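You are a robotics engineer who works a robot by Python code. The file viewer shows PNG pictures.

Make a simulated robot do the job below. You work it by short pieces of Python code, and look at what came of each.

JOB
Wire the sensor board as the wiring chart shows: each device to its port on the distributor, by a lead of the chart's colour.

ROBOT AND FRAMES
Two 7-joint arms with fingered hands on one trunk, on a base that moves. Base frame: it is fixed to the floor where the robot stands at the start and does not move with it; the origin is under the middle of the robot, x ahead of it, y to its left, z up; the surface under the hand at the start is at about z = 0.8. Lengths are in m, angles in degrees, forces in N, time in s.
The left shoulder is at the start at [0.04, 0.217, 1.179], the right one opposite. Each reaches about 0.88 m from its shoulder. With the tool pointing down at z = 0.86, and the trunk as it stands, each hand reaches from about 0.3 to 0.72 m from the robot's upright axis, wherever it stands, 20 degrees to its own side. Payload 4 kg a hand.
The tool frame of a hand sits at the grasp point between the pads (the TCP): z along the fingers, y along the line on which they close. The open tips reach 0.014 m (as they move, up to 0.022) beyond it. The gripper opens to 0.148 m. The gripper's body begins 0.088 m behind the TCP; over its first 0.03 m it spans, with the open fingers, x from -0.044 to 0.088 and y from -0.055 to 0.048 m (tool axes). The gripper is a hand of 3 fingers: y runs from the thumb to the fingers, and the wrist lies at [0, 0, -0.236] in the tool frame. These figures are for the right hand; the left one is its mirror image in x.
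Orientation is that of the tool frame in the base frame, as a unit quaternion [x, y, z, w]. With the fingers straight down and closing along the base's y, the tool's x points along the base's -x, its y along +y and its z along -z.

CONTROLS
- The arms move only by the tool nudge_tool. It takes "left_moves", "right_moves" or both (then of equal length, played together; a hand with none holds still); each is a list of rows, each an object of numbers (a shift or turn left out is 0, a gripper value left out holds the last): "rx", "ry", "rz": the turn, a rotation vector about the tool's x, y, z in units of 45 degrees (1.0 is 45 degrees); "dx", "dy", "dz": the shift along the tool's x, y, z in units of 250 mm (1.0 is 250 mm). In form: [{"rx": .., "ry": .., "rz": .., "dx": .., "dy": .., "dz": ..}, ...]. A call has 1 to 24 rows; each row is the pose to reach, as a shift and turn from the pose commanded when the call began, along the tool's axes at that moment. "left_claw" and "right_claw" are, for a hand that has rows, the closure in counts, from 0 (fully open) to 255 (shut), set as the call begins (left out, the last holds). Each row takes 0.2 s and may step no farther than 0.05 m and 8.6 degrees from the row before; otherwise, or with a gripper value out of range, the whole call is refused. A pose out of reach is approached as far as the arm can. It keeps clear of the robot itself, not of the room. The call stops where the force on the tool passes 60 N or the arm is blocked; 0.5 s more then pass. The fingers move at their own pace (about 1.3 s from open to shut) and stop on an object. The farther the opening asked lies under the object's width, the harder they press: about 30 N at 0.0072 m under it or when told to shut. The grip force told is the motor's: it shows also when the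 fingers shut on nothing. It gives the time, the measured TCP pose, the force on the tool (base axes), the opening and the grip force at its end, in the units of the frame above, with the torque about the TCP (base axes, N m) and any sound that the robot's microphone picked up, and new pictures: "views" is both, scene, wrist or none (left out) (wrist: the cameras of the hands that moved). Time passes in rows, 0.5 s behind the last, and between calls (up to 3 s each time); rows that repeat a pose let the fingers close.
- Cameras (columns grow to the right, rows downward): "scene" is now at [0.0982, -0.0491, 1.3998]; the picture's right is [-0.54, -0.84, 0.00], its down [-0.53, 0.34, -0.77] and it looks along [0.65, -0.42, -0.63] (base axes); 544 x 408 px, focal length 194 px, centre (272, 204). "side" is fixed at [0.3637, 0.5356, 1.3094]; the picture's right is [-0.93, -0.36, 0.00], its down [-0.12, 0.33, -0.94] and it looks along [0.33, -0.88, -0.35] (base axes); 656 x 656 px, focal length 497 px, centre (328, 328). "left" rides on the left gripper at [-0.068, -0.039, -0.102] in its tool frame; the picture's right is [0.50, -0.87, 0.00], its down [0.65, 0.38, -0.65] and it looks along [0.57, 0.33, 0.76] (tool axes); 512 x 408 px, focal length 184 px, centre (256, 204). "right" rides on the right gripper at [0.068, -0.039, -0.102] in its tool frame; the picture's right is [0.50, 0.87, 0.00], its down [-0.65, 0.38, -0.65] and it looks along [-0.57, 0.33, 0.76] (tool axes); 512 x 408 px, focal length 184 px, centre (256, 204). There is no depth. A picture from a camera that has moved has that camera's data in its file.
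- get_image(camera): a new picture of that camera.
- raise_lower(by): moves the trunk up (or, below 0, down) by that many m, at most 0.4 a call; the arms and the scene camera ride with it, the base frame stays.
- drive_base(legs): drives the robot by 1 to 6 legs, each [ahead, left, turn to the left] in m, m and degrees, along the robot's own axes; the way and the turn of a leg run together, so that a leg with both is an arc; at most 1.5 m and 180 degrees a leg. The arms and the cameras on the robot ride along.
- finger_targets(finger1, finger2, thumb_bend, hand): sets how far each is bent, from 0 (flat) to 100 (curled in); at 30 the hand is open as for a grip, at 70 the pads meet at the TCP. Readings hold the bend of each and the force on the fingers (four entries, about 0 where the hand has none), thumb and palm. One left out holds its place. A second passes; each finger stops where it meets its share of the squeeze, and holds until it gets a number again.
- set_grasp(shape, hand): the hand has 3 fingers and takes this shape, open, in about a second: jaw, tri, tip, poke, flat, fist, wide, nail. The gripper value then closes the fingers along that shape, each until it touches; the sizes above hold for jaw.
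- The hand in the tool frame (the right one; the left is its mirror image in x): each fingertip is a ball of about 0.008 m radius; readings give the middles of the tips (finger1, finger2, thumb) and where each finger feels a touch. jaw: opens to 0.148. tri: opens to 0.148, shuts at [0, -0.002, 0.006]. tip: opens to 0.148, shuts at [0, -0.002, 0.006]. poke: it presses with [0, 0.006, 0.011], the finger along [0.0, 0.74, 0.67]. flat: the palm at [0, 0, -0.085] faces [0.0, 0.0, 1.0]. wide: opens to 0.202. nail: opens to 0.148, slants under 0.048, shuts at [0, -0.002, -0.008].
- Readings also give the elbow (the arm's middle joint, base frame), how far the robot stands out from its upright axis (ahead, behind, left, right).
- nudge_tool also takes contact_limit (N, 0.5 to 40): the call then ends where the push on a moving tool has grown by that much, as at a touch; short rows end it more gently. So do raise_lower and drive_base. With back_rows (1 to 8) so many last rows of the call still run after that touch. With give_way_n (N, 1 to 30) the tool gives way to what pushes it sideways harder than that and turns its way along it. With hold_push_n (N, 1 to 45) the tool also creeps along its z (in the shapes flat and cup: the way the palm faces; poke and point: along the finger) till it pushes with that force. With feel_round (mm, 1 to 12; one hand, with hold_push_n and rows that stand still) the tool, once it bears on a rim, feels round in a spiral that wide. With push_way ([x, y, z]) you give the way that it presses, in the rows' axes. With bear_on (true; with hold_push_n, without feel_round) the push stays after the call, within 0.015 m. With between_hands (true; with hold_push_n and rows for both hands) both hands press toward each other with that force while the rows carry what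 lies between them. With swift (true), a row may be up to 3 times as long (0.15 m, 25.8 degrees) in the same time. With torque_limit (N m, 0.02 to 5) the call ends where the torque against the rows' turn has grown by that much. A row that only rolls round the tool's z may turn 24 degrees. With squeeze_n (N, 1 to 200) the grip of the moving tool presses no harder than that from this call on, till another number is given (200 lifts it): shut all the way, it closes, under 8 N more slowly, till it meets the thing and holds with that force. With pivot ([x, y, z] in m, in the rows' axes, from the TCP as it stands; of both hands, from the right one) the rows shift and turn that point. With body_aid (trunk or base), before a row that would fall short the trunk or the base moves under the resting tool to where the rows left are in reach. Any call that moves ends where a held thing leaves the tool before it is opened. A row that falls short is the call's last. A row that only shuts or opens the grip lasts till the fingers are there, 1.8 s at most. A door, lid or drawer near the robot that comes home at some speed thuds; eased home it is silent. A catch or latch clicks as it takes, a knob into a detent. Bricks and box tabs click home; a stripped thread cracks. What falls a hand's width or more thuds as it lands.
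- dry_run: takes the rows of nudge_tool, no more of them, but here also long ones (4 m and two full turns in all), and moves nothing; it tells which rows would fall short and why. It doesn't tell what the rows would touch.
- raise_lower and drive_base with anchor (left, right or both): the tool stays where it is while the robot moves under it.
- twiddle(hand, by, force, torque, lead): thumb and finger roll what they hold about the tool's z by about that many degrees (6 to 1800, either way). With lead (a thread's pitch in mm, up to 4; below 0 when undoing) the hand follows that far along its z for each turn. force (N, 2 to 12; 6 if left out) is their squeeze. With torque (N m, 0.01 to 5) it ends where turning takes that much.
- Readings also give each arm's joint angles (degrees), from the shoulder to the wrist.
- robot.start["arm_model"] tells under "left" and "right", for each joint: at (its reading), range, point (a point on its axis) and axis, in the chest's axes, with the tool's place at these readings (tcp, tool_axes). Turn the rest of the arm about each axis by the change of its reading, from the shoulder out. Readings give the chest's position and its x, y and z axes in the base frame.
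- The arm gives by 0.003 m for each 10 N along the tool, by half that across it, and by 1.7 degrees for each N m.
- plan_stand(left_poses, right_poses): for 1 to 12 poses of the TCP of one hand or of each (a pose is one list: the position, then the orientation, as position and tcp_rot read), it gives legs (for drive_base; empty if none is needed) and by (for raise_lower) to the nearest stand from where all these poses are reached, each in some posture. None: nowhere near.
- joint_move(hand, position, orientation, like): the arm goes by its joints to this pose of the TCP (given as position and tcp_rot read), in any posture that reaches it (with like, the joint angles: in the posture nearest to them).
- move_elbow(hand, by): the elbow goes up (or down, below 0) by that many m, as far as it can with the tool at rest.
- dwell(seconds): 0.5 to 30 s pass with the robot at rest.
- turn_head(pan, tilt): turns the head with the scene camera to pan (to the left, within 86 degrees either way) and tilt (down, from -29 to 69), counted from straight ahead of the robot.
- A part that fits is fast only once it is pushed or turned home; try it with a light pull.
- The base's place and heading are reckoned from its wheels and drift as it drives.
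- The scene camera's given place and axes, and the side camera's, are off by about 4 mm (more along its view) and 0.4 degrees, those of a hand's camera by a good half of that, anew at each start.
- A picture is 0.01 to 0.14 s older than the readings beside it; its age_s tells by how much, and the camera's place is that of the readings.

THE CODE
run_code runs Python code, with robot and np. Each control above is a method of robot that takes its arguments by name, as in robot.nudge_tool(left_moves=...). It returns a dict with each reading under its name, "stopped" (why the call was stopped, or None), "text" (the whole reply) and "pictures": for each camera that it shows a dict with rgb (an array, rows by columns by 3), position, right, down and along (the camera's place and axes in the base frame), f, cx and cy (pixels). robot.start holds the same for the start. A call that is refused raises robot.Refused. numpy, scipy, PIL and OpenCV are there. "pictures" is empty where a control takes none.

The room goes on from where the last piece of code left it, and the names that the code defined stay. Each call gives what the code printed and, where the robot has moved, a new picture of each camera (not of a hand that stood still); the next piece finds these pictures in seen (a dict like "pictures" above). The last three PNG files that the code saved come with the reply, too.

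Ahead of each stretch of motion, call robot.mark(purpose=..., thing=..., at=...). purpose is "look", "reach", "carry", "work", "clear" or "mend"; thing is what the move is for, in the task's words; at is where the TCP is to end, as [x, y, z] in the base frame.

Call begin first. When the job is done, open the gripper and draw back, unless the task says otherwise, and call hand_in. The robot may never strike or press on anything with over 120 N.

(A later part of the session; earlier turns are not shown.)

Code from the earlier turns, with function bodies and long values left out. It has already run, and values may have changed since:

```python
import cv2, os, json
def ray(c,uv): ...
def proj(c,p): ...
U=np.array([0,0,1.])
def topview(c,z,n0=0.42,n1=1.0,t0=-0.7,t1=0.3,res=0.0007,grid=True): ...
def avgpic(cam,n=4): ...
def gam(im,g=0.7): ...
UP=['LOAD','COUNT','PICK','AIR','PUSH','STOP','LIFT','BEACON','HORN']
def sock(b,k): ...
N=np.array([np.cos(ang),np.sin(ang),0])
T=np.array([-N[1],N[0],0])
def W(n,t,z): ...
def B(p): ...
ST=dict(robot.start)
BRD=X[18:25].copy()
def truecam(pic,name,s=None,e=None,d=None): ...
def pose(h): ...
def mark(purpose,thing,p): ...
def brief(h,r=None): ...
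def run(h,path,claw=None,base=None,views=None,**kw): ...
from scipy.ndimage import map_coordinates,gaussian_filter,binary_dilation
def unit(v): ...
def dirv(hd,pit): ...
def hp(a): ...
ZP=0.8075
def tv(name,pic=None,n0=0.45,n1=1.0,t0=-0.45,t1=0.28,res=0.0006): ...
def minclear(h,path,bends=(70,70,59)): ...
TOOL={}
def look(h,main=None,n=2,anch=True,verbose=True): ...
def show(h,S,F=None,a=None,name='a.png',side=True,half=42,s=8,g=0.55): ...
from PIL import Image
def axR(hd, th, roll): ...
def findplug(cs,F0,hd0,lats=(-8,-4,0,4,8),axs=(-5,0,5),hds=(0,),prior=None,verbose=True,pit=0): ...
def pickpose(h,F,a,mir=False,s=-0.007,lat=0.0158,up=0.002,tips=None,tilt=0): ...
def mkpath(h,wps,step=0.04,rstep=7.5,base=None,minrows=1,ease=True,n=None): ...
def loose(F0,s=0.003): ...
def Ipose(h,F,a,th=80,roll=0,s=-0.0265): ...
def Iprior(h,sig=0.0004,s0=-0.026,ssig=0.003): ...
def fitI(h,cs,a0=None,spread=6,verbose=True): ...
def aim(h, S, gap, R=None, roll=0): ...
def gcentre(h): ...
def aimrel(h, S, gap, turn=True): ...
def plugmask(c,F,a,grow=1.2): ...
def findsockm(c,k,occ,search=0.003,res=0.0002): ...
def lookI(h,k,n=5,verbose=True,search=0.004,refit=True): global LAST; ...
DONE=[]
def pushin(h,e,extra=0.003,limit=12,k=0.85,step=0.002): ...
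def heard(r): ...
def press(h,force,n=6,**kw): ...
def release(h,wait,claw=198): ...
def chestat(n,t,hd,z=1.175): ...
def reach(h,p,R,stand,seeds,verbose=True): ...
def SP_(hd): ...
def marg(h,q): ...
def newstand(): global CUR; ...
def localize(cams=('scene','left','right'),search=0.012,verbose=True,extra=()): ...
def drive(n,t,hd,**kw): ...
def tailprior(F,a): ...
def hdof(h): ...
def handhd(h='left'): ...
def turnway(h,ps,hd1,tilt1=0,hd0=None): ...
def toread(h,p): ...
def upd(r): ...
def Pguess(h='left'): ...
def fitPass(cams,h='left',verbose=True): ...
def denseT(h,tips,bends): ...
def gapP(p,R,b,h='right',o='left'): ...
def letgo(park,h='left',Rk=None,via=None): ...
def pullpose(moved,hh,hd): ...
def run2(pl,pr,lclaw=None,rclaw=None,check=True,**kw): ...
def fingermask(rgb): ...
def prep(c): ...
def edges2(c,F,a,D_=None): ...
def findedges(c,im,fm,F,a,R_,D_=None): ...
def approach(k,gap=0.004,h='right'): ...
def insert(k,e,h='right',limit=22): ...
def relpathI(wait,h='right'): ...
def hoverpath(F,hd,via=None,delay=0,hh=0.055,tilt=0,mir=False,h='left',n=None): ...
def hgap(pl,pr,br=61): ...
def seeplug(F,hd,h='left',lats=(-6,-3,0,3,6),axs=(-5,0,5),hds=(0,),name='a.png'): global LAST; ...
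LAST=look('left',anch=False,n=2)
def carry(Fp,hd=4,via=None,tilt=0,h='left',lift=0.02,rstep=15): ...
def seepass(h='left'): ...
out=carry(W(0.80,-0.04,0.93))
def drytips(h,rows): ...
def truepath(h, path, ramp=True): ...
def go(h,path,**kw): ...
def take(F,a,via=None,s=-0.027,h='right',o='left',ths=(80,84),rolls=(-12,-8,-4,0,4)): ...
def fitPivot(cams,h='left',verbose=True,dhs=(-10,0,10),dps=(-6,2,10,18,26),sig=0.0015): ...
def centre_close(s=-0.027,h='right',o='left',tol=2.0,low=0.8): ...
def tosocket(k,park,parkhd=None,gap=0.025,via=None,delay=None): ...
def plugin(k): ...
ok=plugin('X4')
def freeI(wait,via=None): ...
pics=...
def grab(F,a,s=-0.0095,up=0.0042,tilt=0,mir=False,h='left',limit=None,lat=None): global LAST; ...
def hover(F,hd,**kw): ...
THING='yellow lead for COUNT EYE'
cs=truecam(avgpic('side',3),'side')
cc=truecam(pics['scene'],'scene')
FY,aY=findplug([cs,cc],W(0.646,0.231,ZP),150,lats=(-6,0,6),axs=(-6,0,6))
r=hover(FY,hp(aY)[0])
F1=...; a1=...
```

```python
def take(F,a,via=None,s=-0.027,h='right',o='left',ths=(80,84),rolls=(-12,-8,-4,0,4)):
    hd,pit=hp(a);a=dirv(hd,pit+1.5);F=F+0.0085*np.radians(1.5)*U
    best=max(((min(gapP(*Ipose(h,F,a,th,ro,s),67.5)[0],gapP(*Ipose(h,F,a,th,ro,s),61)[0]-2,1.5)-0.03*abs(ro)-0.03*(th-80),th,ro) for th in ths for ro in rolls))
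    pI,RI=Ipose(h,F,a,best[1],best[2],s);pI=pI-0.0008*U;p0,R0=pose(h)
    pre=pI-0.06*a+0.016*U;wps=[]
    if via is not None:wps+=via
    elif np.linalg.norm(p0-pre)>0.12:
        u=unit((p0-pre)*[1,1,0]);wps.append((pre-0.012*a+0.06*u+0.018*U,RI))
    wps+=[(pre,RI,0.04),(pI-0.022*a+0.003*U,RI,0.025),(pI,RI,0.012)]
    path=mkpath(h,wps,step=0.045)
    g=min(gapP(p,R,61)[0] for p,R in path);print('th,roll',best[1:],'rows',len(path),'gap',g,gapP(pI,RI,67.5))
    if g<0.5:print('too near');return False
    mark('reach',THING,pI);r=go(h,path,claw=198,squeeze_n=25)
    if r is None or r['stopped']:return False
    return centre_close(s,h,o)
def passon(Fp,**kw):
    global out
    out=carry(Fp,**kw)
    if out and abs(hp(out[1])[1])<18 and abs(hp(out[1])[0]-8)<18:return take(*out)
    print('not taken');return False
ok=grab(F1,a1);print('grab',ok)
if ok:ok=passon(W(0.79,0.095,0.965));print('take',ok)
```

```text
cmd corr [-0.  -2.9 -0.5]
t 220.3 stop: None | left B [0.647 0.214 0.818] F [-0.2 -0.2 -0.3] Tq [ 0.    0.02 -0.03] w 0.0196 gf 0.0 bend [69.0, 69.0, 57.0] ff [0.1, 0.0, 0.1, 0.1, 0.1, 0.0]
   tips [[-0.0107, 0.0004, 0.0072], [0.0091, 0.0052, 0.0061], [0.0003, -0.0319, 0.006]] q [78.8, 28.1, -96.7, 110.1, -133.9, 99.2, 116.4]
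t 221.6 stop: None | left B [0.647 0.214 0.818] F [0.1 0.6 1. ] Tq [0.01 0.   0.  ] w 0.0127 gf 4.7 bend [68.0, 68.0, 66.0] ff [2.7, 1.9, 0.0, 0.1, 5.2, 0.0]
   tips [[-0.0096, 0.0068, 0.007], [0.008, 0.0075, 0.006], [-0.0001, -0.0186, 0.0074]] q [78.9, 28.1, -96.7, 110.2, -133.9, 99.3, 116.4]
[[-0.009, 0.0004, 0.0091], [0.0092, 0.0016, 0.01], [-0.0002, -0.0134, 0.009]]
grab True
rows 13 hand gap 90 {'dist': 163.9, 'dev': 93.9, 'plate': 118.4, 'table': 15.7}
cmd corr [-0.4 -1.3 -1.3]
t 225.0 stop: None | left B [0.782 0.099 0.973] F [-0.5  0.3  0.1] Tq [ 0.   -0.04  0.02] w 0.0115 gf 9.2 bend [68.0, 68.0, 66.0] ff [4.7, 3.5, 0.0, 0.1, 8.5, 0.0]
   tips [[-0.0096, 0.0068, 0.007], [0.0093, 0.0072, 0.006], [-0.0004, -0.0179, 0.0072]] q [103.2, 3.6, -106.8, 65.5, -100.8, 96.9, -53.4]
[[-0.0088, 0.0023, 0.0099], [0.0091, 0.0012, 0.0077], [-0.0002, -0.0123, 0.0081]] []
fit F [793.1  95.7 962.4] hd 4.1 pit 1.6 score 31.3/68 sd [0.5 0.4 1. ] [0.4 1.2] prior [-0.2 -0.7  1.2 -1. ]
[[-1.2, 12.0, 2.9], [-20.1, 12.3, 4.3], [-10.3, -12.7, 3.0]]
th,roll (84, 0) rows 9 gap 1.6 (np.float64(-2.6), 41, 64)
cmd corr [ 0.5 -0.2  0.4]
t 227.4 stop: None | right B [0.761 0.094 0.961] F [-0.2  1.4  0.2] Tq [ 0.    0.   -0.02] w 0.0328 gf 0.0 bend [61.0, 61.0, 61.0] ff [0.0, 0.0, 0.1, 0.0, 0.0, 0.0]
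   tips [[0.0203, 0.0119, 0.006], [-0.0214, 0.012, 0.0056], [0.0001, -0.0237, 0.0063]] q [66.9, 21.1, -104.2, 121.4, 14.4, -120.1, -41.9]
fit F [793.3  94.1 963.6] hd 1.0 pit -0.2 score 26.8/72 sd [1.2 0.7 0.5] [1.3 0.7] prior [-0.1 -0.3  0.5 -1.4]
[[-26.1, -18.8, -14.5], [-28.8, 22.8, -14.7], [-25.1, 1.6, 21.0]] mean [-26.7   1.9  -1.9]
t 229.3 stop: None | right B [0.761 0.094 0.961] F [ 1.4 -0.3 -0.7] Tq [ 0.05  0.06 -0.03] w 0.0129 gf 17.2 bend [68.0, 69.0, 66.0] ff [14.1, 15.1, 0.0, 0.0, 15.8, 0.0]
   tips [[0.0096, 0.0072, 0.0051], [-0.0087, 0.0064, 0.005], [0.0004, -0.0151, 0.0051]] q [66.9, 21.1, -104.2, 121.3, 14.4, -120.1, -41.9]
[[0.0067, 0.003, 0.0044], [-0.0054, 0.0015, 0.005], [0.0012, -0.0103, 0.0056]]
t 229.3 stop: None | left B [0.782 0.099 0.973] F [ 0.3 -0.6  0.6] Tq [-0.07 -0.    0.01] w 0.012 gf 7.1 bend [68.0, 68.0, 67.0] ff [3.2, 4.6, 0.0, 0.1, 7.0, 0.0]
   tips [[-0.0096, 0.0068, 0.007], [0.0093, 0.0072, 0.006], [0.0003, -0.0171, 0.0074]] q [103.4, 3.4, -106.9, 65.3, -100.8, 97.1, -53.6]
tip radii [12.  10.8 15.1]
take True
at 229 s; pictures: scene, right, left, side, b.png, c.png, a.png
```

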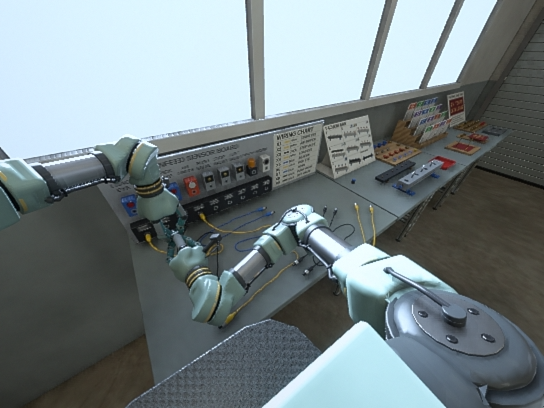

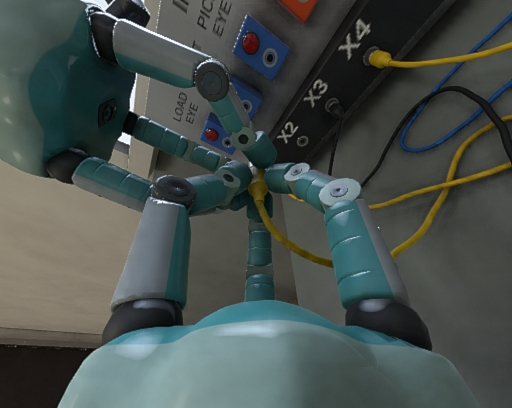

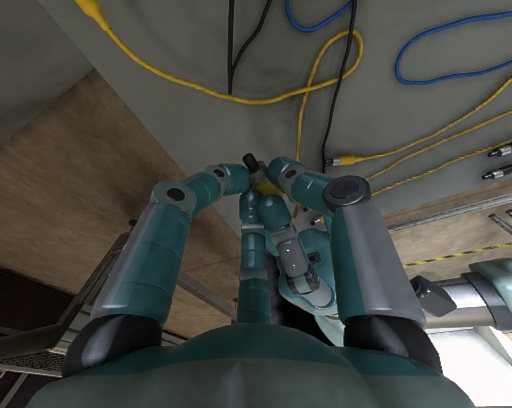

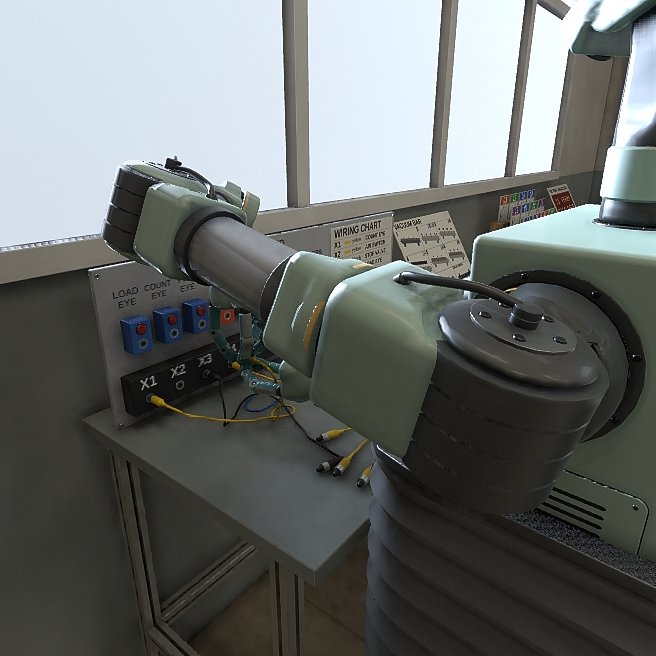

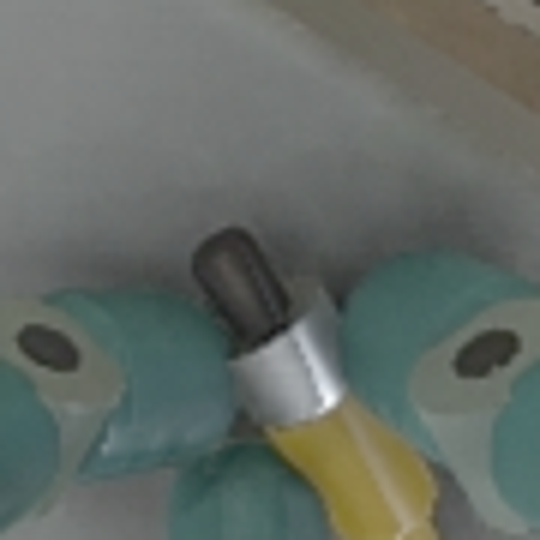

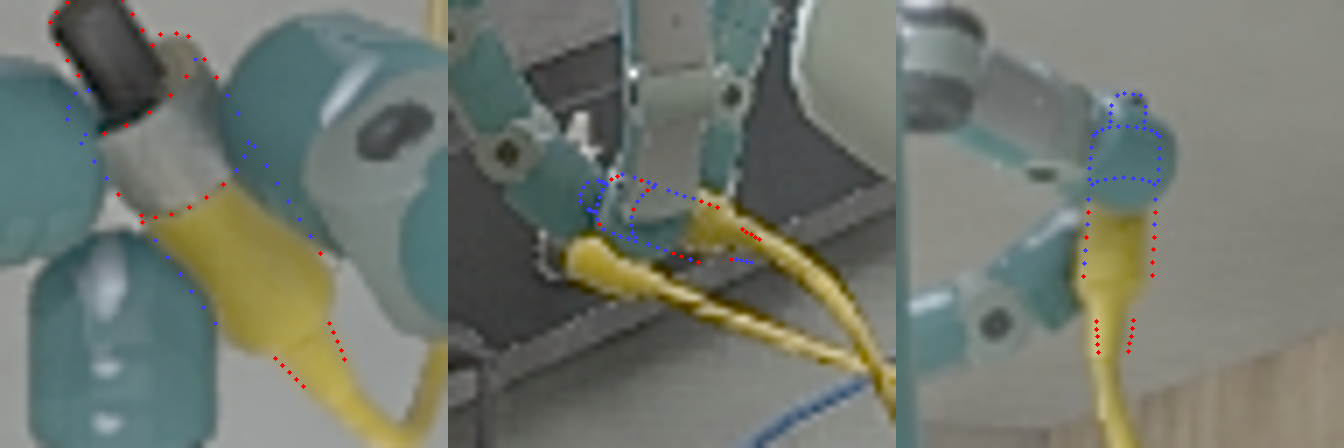

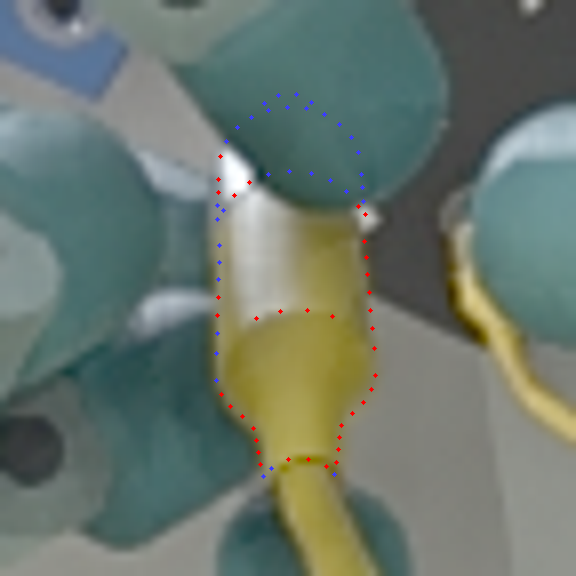

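```python
def gcentre(h):
    t=np.array(ST[h+'_fingertips']);A=2*(t[1:,:2]-t[0,:2]);b=(t[1:,:2]**2).sum(1)-(t[0,:2]**2).sum()
    return np.r_[np.linalg.solve(A,b)+[0.0002,-0.0006],0.0057]
def Iprior(h,sig=0.0005,s0=-0.0265,ssig=0.003):
    p,R=TOOL[h];g=p+R@gcentre(h)
    def pr(F,a):
        d=g-F;q=d-(d@a)*a;return np.array([q@R[:,0]/sig,q@R[:,1]/sig,(d@a-s0)/ssig])
    return pr
e=tosocket('COUNT',W(0.73,0.20,1.15),parkhd=25)
```

```text
t 231.9 stop: stopped in row 3 (left hand): the held thing left the tool; the commanded pose is now the measured one | left B [0.785 0.103 0.98 ] F [ 0.3 -0.1  1.5] Tq [0.01 0.01 0.  ] w 0.0251 gf 0.0 bend [69.0, 69.0, 57.0] ff [0.0, 0.1, 0.0, 0.1, 0.0, 0.0]
   tips [[-0.0085, 0.005, 0.0064], [0.0079, 0.0051, 0.0054], [0.0001, -0.0342, 0.0065]] q [103.9, 3.3, -107.1, 64.3, -100.4, 97.8, -54.9]
fit F [790.9  95.  962.4] hd 4.1 pit -0.6 score 30.0/72 sd [0.7 0.2 0.3] [0.5 0.5] prior [-0.9 -0.5  0.6]
  in tool: F [ 1.8 -3.2 30.3] a [ 0.001 -0.044  0.999] tip [ 1.9 -3.7 39.9]
cmd corr [-0.4  1.2 -0.9]
delay 3 gap 18 {'dist': 72.3, 'dev': 45.8, 'plate': 85.8, 'table': 119.9}
t 234.8 stop: None | left B [0.73  0.2   1.151] F [ 0.2  0.1 -0.1] Tq [ 0.02  0.04 -0.02] w 0.0236 gf 0.0 bend [69.0, 69.0, 57.0] ff [0.0, 0.0, 0.1, 0.0, 0.0, 0.0]
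   tips [[-0.0085, 0.005, 0.0064], [0.0084, 0.0043, 0.006], [-0.0005, -0.0313, 0.0064]] q [124.0, 18.2, -105.5, 79.1, -95.0, 113.2, -41.8]
t 234.8 stop: None | right B [0.894 0.111 0.969] F [-0.5  0.  -0.3] Tq [-0.04 -0.03  0.03] w 0.0127 gf 24.6 bend [68.0, 70.0, 66.0] ff [22.1, 20.0, 0.1, 0.0, 25.4, 0.0]
   tips [[0.0102, 0.0057, 0.0053], [-0.0075, 0.0055, 0.0047], [-0.0008, -0.0134, 0.0047]] q [75.8, 12.5, -105.6, 92.6, 13.6, -97.3, -43.0]
fit F [924.1 108.2 970. ] hd 0.6 pit -0.5 score 30.9/72 sd [0.8 0.2 0.3] [0.5 0.5] prior [-0.7 -0.9  0.5]
  in tool: F [ 1.7 -2.9 30.8] a [-0.012 -0.031  0.999] tip [ 1.6 -3.2 40.4]
anchor COUNT(0.92 0.4 -0.4) PICK(0.97 0.0 -0.4) shift [ 0.5 -0.2  0.3]
tip-socket [-24.7  -0.1  -0. ] hd,pit [ 0.6 -0.5]
at 235 s; pictures: scene, right, left, side, c.png, b.png
```

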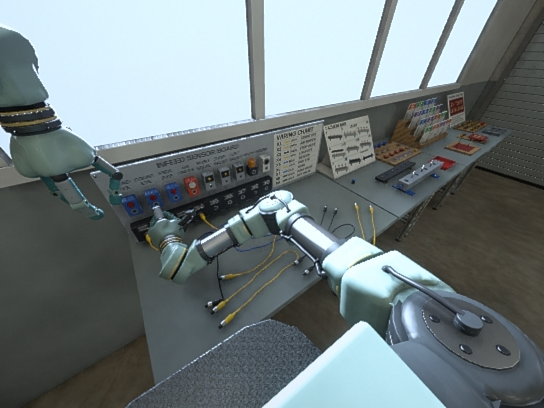

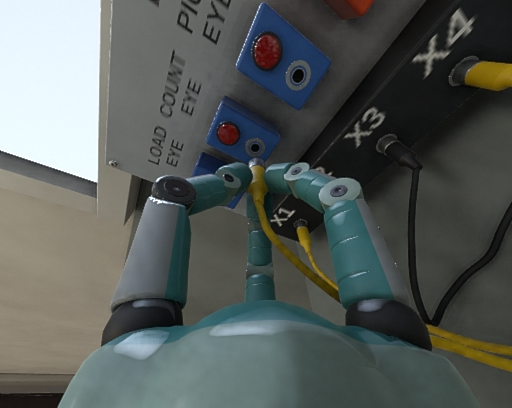

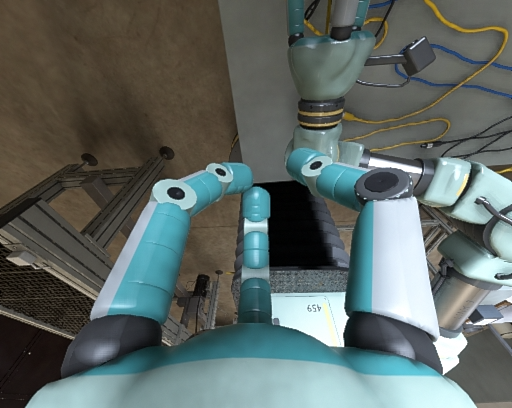

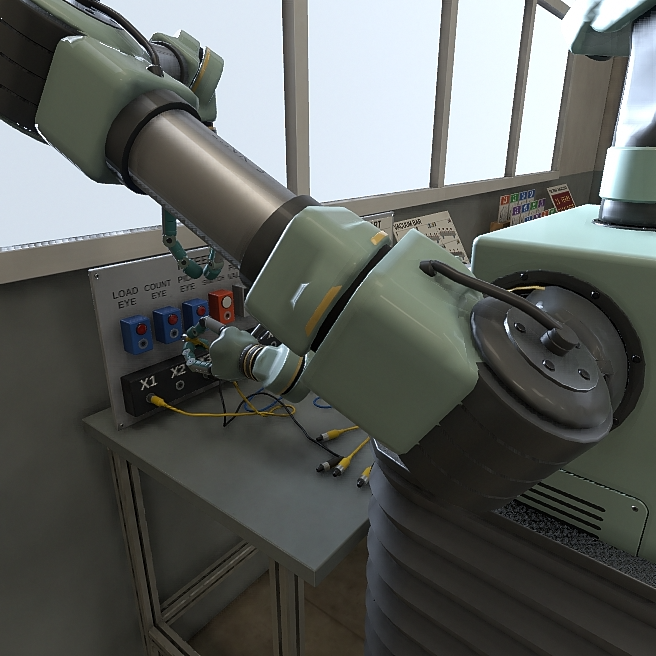

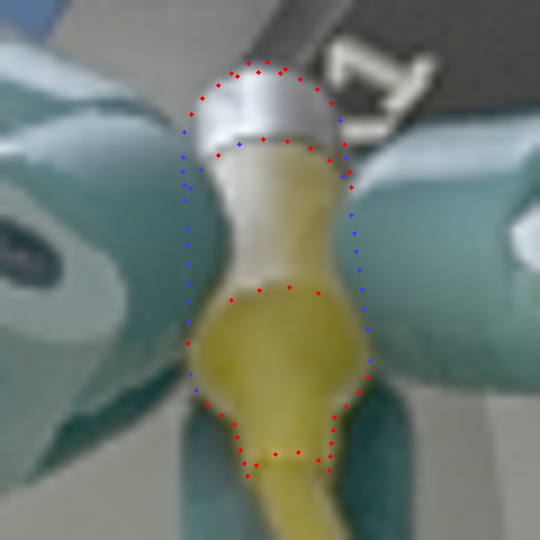

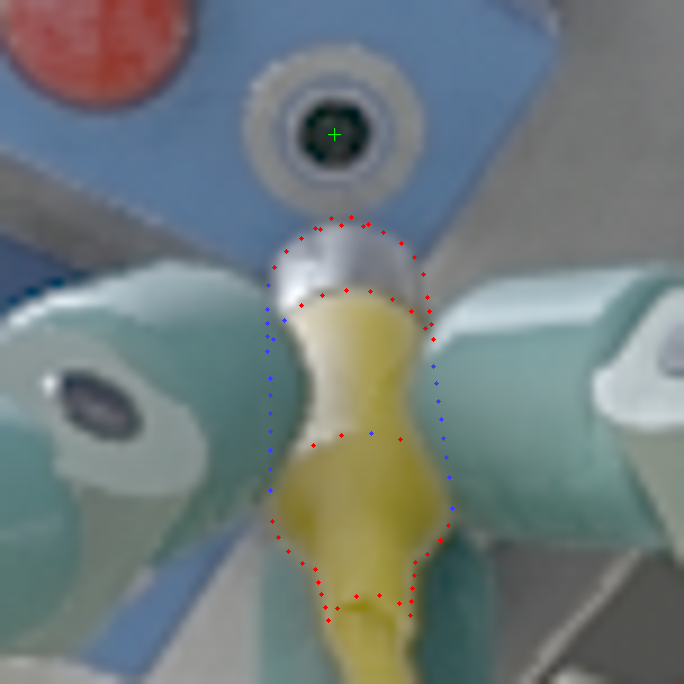

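```python
ok=plugin('COUNT');print(ok)
```

```text
t 236.4 stop: None | right B [0.915 0.11  0.967] F [-0.1 -0.7 -0.9] Tq [ 0.02 -0.05 -0.03] w 0.0128 gf 25.1 bend [68.0, 70.0, 66.0] ff [22.6, 19.3, 0.1, 0.0, 26.0, 0.0]
   tips [[0.0102, 0.0057, 0.0053], [-0.0075, 0.0055, 0.0047], [-0.0008, -0.0134, 0.0047]] q [77.0, 10.6, -107.1, 86.8, 13.0, -93.3, -42.5]
anchor PICK(0.96 1.4 0.0) shift [-0.  -1.2  0. ]
tip-socket [-3.4  0.5 -0.1] hd,pit [ 0.1 -0.3]
t 239.1 stop: None | right B [0.929 0.111 0.968] F [-18.8  -2.2   0.9] Tq [ 0.02 -0.05 -0.04] w 0.0142 gf 25.0 bend [69.0, 70.0, 66.0] ff [27.0, 23.3, 0.0, 0.0, 29.0, 0.0]
   tips [[0.0101, 0.0061, 0.0046], [-0.0082, 0.0049, 0.004], [-0.0008, -0.0134, 0.0047]] q [77.6, 9.3, -107.9, 82.1, 11.9, -88.6, -42.9]
['heard: snap']
anchor LOAD(0.92 2.8 -0.6) PICK(0.96 2.2 -0.6) shift [ 0.5 -2.   0.4]
tip-socket [10.8  0.4 -0.1] hd,pit [ 0.2 -0.2]
True
at 239 s; pictures: scene, right, side, a.png, b.png
```

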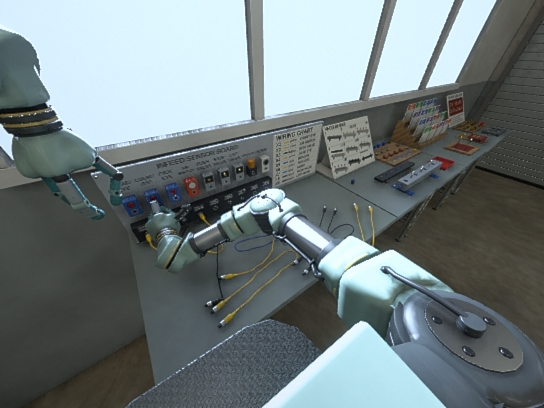

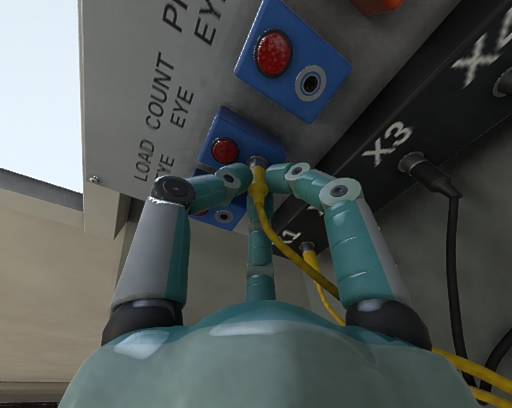

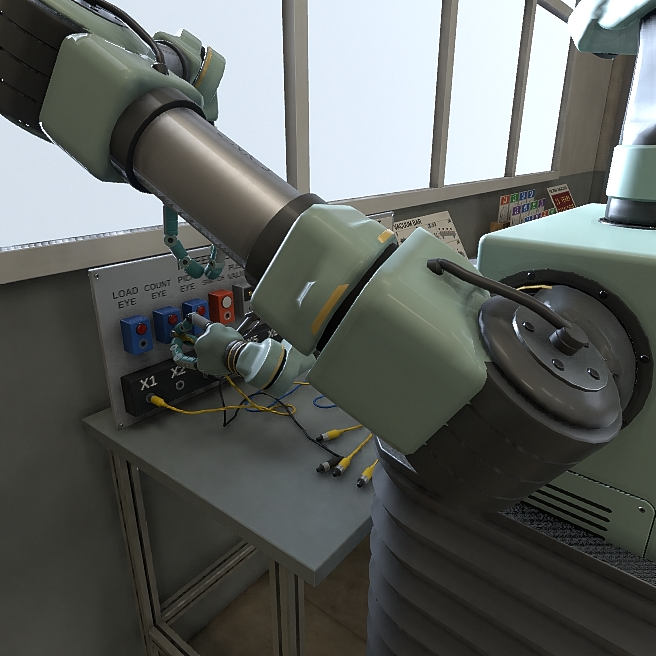

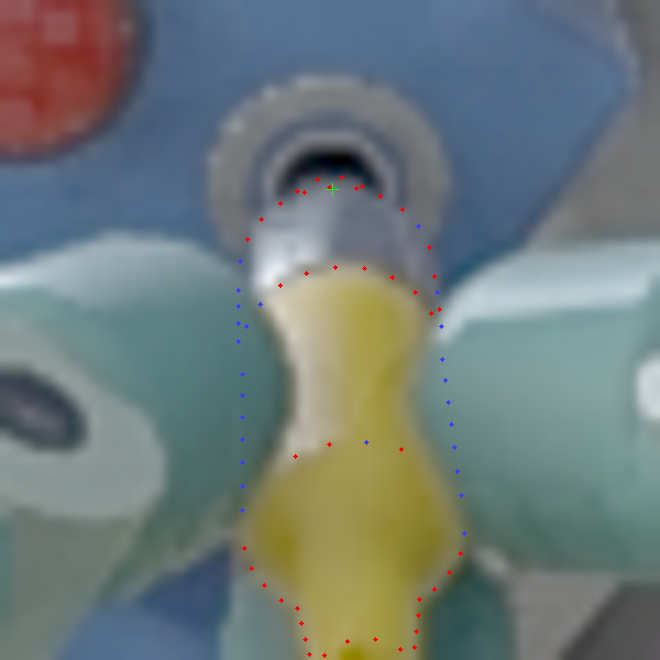

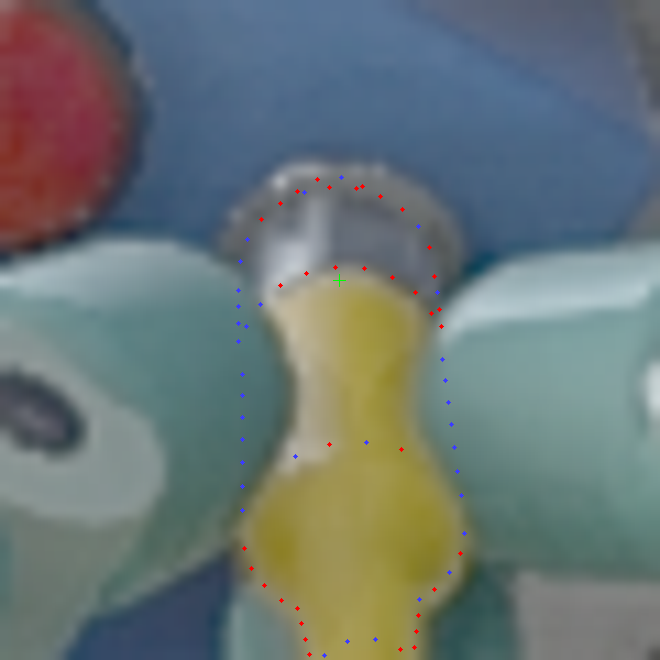

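```python
def chan(rgb,k):
    f=rgb.astype('f4')
    if k in UP[:3]:return f[...,0],0.42
    if k=='AIR':return f[...,2],0.3
    return f.mean(2),(1.05 if k in('PUSH','STOP','LIFT') else 1.3 if k=='HORN' else 0.3)
def findsockm(c,k,occ,search=0.003,res=0.0002):
    p=sock(BRD,k);h0=0.012;hw=search+h0
    a=np.arange(-hw,hw+1e-9,res);G=p-a[None,:,None]*T-a[:,None,None]*U
    uv=(proj(c,G)-0.5).astype('f4');u0=proj(c,p);g,body=chan(c['rgb'],k)
    im=cv2.remap(np.ascontiguousarray(g),uv[...,0],uv[...,1],cv2.INTER_LINEAR)
    w=(cv2.remap(binary_dilation(occ,iterations=1).astype('f4'),uv[...,0],uv[...,1],cv2.INTER_LINEAR)<0.05).astype('f4')
    nb=int(round(h0/res));b2=np.arange(-2*nb,2*nb+1)*res;r2=np.hypot(b2[None],b2[:,None])
    tp=np.select([r2<0.0043,r2<0.0053,r2<0.0064,r2<0.0096],[0.15,1.1,body,1],body).astype('f4')
    J=np.c_[proj(c,p-res*T)-u0,proj(c,p-res*U)-u0];Si=J.T@J/0.62**2
    kk=np.arange(-nb,nb+1);xx,yy=np.meshgrid(kk,kk);K=np.exp(-0.5*(Si[0,0]*xx*xx+2*Si[0,1]*xx*yy+Si[1,1]*yy*yy));K/=K.sum()
    tp=np.ascontiguousarray(cv2.filter2D(tp,-1,K.astype('f4'))[nb:3*nb+1,nb:3*nb+1]);disc=(np.hypot(xx,yy)<=nb).astype('f4')
    cc_=lambda A,Bm:cv2.matchTemplate(A,Bm,cv2.TM_CCORR)
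    n=cc_(w,disc)+1e-6;mi=cc_(w*im,disc)/n;mt=cc_(w,tp*disc)/n
    s=(cc_(w*im,tp*disc)/n-mi*mt)/np.sqrt(np.maximum(1e-6,(cc_(w*im*im,disc)/n-mi**2)*(cc_(w,tp*tp*disc)/n-mt**2)))
    s[n<0.15*disc.sum()]=-1;i,j=np.unravel_index(s.argmax(),s.shape)
    if i in(0,len(s)-1) or j in(0,len(s)-1):return None
    q=p-(j*res-search)*T-(i*res-search)*U
    return proj(c,q),float(s.max()),q-p,float(n[i,j]/disc.sum())
def freehover(wait,F,hd,via=None,**kw):
    p,R=pose('right')
    pr=[(p-0.007*N,R)]+mkpath('right',[(p-0.034*N+0.002*U,R,0.012),(p-0.08*N+0.035*U,R,0.03)]+(via or [])+[wait],step=0.046,base=(p-0.007*N,R))
    pr=truepath('right',pr)
    if pr is None:return None
    pl0,pg,sw=hoverpath(F,hd,**kw);pl0=truepath('left',pl0)
    if pl0 is None:return None
    for delay in range(0,25-len(pl0)):
        pl=[pose('left')]*delay+pl0
        if min(hgap(pl,pr),hgap(pl[1:],pr),hgap(pl,pr[1:]))>45:break
    else:
        print('one after the other');mark('clear',THING,wait[0]);r=run('right',pr,claw=198);mark('reach',THING,pg)
        return hover(F,hd,**kw)
    print('delay',delay,len(pl),len(pr),minclear('left',pl0));mark('reach',THING,pg)
    r=run2(pl,pr,rclaw=198,**({'swift':True} if sw else {}))
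    if r:print(heard(r))
    return r
THING='yellow lead for X2'
FY,aY=findplug([truecam(avgpic('scene',3),'scene')],W(0.5435,0.075,ZP),100,lats=(-4,0,4),axs=(-4,0,4))
r=freehover((W(0.78,-0.15,1.0),axR(15,80,0)),FY,hp(aY)[0])
if r:F1,a1=seeplug(FY,hp(aY)[0],lats=(-3,0,3),axs=(-3,0,3))
```

```text
fit F [0.544 0.078 0.807] hd 101.9 pit -0.2 k 0.97 score 44.5/49 sd [0.6 0.5 0.8] [1.1 1.1] prior [-0.  -0.2  0.6]
cmd corr [-7.8  0.5  1.4]
cmd corr [-1.4 -2.5  0.4]
delay 9 20 17 {'dist': 317.0, 'dev': 241.3, 'plate': 224.5, 'table': 66.1}
t 244.6 stop: None | left B [0.532 0.066 0.87 ] F [ 0.1 -0.4  0.6] Tq [0.03 0.03 0.  ] w 0.0236 gf 0.0 bend [69.0, 69.0, 57.0] ff [0.0, 0.0, 0.1, 0.1, 0.0, 0.0]
   tips [[-0.0085, 0.005, 0.0064], [0.0084, 0.0043, 0.006], [-0.0005, -0.0313, 0.0064]] q [92.2, 2.6, -100.9, 116.6, -121.7, 94.7, 100.3]
t 244.6 stop: None | right B [ 0.78  -0.151  1.   ] F [0.4 0.4 0.5] Tq [-0.01 -0.03  0.02] w 0.0327 gf 0.0 bend [61.0, 62.0, 61.0] ff [0.1, 0.1, 0.0, 0.0, 0.0, 0.1]
   tips [[0.0212, 0.0121, 0.0063], [-0.0207, 0.0126, 0.0062], [0.0003, -0.0253, 0.0061]] q [100.2, 65.3, -126.8, 125.4, -11.5, -51.6, -50.7]
[]
fit F [542.7  75.1 807.4] hd 101.0 pit -0.2 score 50.1/68 sd [0.2 0.3 0.7] [0.4 1. ] prior [-0.1 -0.1]
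at 245 s; pictures: scene, right, left, side, a.png
```

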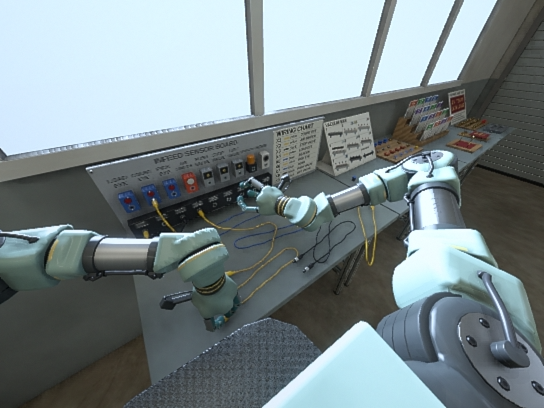

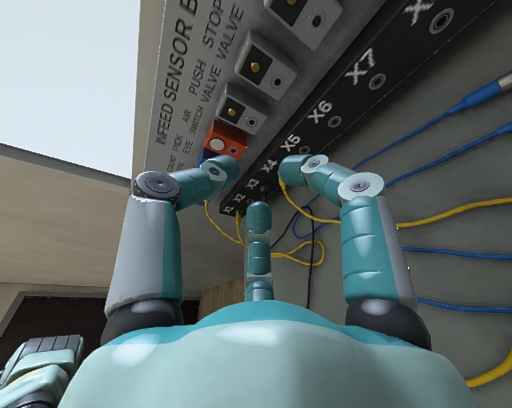

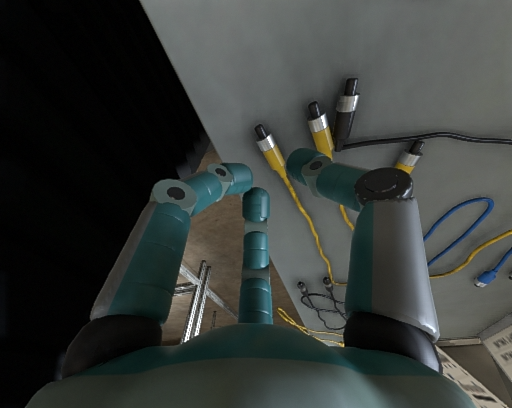

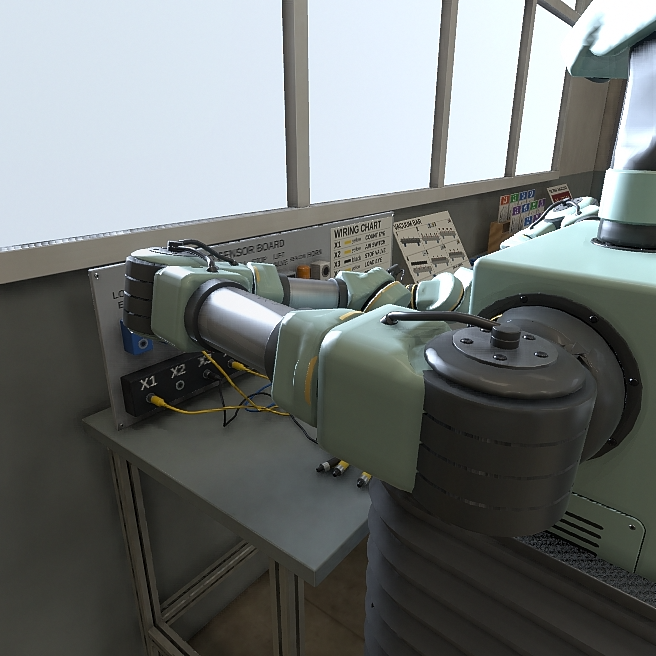

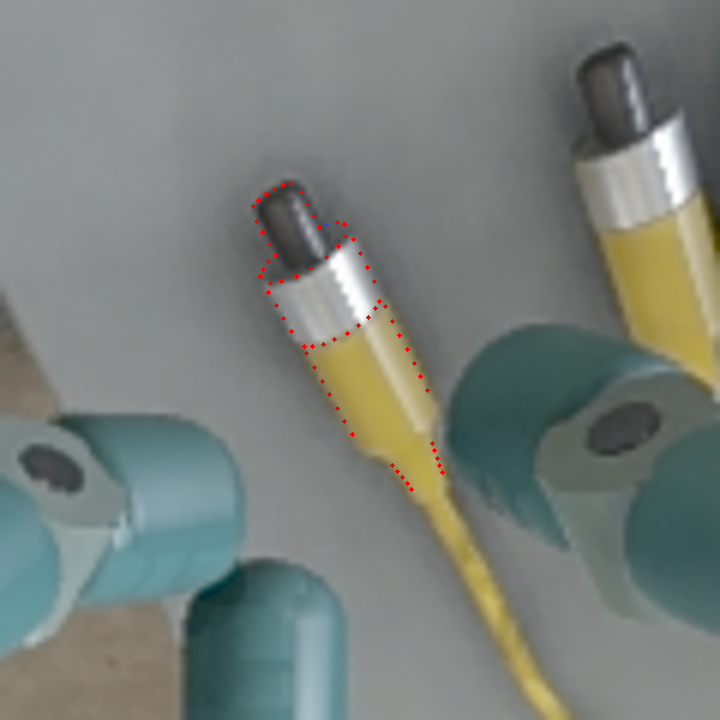

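```python
ok=grab(F1,a1);print('grab',ok)
if ok:ok=passon(W(0.775,0.11,0.93));print('take',ok)
```

```text
cmd corr [-0.3 -0.4 -0.2]
t 245.9 stop: None | left B [0.531 0.065 0.819] F [-0.6  0.5 -0.5] Tq [-0.01  0.02  0.02] w 0.0236 gf 0.1 bend [69.0, 69.0, 57.0] ff [0.0, 0.1, 0.1, 0.0, 0.1, 0.1]
   tips [[-0.0085, 0.005, 0.0064], [0.0084, 0.0043, 0.006], [-0.0005, -0.0313, 0.0064]] q [86.9, 1.8, -105.8, 114.4, -127.0, 91.6, 101.3]
t 247.3 stop: None | left B [0.533 0.066 0.82 ] F [ 0.2 -0.4  1.8] Tq [ 0.01  0.   -0.02] w 0.0125 gf 5.8 bend [68.0, 68.0, 66.0] ff [3.7, 2.2, 0.1, 0.0, 6.3, 0.0]
   tips [[-0.0096, 0.0068, 0.0067], [0.0087, 0.0072, 0.0058], [0.0, -0.0188, 0.0079]] q [86.9, 1.8, -105.8, 114.4, -127.0, 91.6, 101.2]
[[-0.009, 0.0011, 0.0089], [0.0094, 0.001, 0.0093], [-0.0002, -0.0139, 0.0094]]
grab True
rows 11 hand gap 145 {'dist': 159.4, 'dev': 95.4, 'plate': 133.4, 'table': 16.4}
cmd corr [1.5 2.4 0.7]
t 250.1 stop: None | left B [0.768 0.116 0.94 ] F [ 0.2 -0.4 -0.5] Tq [-0.02 -0.01  0.02] w 0.0118 gf 8.4 bend [68.0, 69.0, 66.0] ff [4.8, 3.7, 0.0, 0.0, 8.8, 0.0]
   tips [[-0.0096, 0.0068, 0.0067], [0.0087, 0.0072, 0.0058], [0.0, -0.0188, 0.0079]] q [104.8, 6.2, -111.5, 72.8, -97.1, 90.7, -48.4]
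[[-0.0098, 0.0005, 0.0085], [0.0085, 0.0005, 0.0085], [-0.0006, -0.0127, 0.0092]] []
fit F [777.3 109.8 929.8] hd 3.8 pit 0.8 score 31.7/68 sd [0.5 0.4 1. ] [0.4 1.3] prior [-0.1 -0.4  1.1 -0.5]
[[0.3, 12.8, 3.5], [-18.0, 13.2, 4.5], [-9.3, -12.8, 2.3]]
th,roll (84, 4) rows 11 gap 2.6 (np.float64(-0.5), 40, 64)
cmd corr [-0.2 -0.5 -0.3]
t 252.7 stop: None | right B [0.746 0.108 0.928] F [0.4 0.4 0.2] Tq [0.01 0.   0.  ] w 0.0327 gf 0.1 bend [61.0, 62.0, 61.0] ff [0.1, 0.0, 0.0, 0.1, 0.0, 0.0]
   tips [[0.0212, 0.0121, 0.0063], [-0.0207, 0.0126, 0.0062], [0.0003, -0.0253, 0.0061]] q [64.0, 18.6, -104.3, 121.1, 15.2, -124.2, -44.5]
fit F [777.7 109.1 928.3] hd 1.9 pit -1.6 score 33.4/72 sd [1.1 0.4 0.4] [0.9 0.6] prior [ 0.1  0.3  1.5 -0.9]
[[-25.6, -22.6, -11.7], [-27.3, 19.2, -15.0], [-25.2, 0.8, 24.2]] mean [-26.   -0.9  -0. ]
t 255.4 stop: None | right B [0.746 0.108 0.928] F [1.7 0.4 1.5] Tq [-0.02 -0.03  0.01] w 0.0124 gf 24.6 bend [68.0, 68.0, 67.0] ff [21.7, 21.2, 0.1, 0.1, 22.8, 0.0]
   tips [[0.0094, 0.0054, 0.0051], [-0.011, 0.0074, 0.0047], [-0.0001, -0.0116, 0.0044]] q [64.0, 18.7, -104.3, 121.2, 15.1, -124.2, -44.5]
[[0.0056, 0.0041, 0.0048], [-0.0079, 0.0041, 0.0047], [0.0001, -0.0074, 0.0043]]
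t 255.4 stop: None | left B [0.767 0.116 0.94 ] F [-1.8  0.2 -1.4] Tq [ 0.03 -0.01  0.01] w 0.0117 gf 9.0 bend [68.0, 69.0, 66.0] ff [4.8, 4.3, 0.1, 0.0, 8.0, 0.0]
   tips [[-0.0083, 0.0066, 0.0071], [0.0089, 0.0055, 0.0052], [0.0, -0.0188, 0.0079]] q [104.8, 6.2, -111.3, 72.9, -96.8, 90.8, -48.5]
tip radii [10.8 13.3 11.6]
take True
at 255 s; pictures: scene, right, left, side, b.png, c.png, a.png
```

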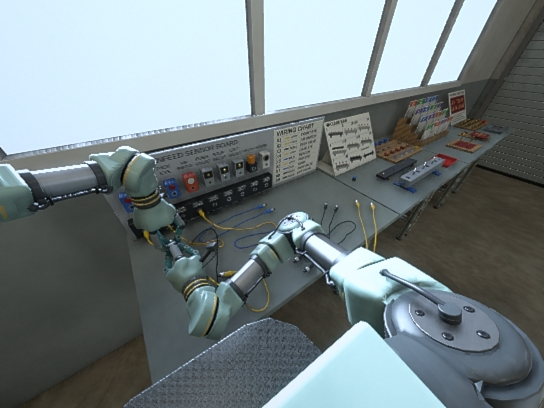

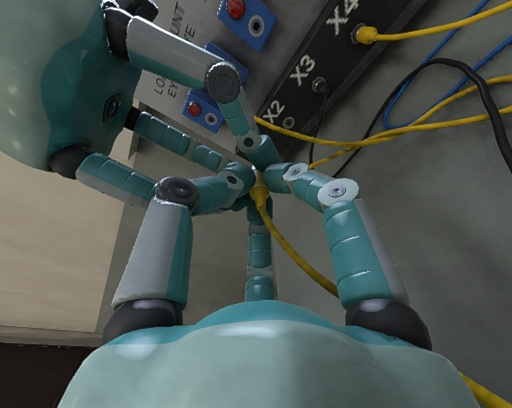

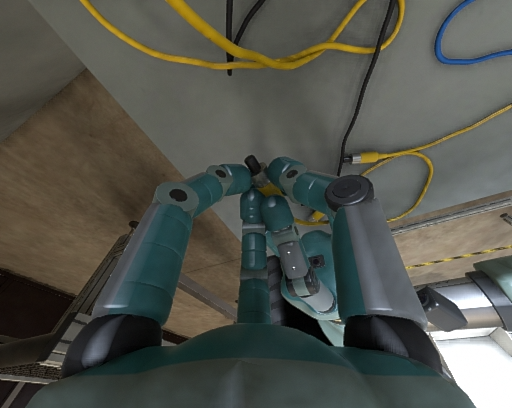

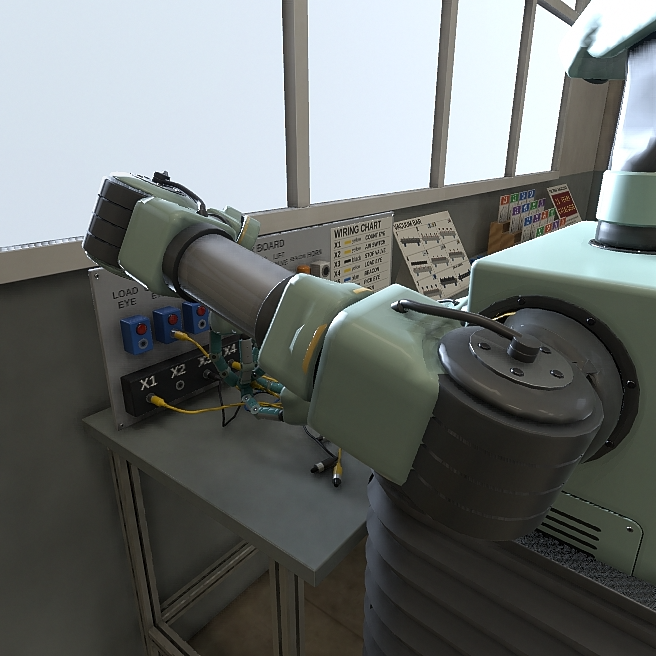

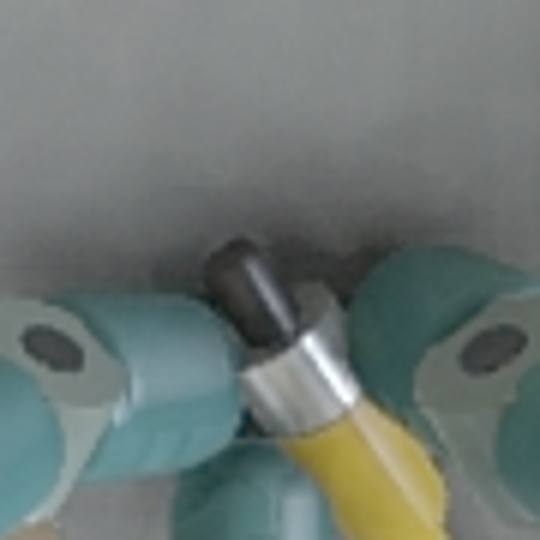

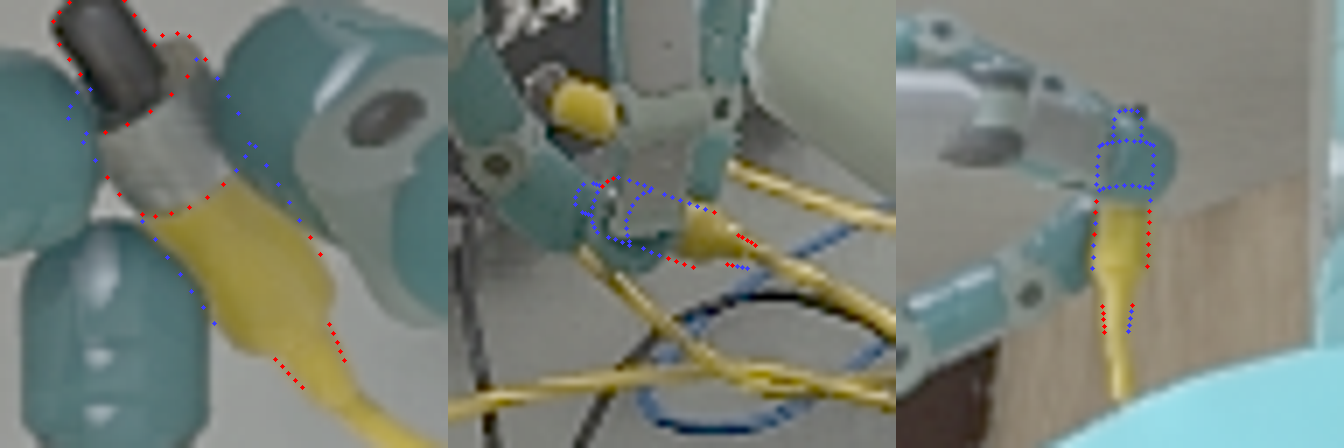

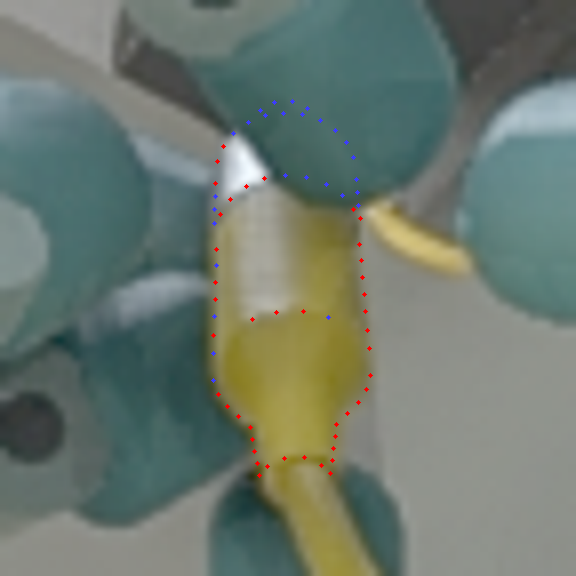

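```python
cr=truecam(seen['right'],'right');cl=truecam(seen['left'],'left')
def curve3(cA,ptsA,cB,polyB):
    polyB=np.array(polyB,float);s=np.r_[0,np.cumsum(np.linalg.norm(np.diff(polyB,axis=0),axis=1))];u=np.linspace(0,s[-1],200);Q=np.c_[np.interp(u,s,polyB[:,0]),np.interp(u,s,polyB[:,1])]
    for uv in ptsA:
        o,d=ray(cA,uv);L_=np.linspace(0.05,0.7,650);P_=o+L_[:,None]*d;ok=(P_-cB['position'])@cB['along']>0.02
        D=np.linalg.norm(proj(cB,P_)[:,None]-Q[None],axis=2).min(1);D[~ok|(P_[:,2]<0.797)]=1e3;i=D.argmin();print(uv,B(P_[i]),round(D[i],1))
curve3(cr,[(258,120),(280,131),(300,137),(325,142),(350,143),(385,136),(420,128),(470,122)],cl,[(165,-2),(200,30),(235,52),(262,62),(285,65),(305,58),(330,48),(355,49),(375,50),(395,35)])
Image.fromarray(np.hstack([gam(topview(cl,0.805,0.5,0.95,-0.3,0.25,0.0007),0.7),gam(topview(truecam(seen['scene'],'scene'),0.805,0.5,0.95,-0.3,0.25,0.0007),0.7)])).save('a.png')
```

```text
(258, 120) [0.845 0.098 0.933] 0.5
(280, 131) [0.835 0.091 0.91 ] 0.6
(300, 137) [0.826 0.082 0.892] 0.4
(325, 142) [0.817 0.07  0.873] 0.3
(350, 143) [0.811 0.057 0.855] 0.3
(385, 136) [0.806 0.034 0.838] 0.6
(420, 128) [0.799 0.014 0.828] 0.6
(470, 122) [ 0.787 -0.007  0.812] 0.3
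at 255 s; pictures: a.png
```

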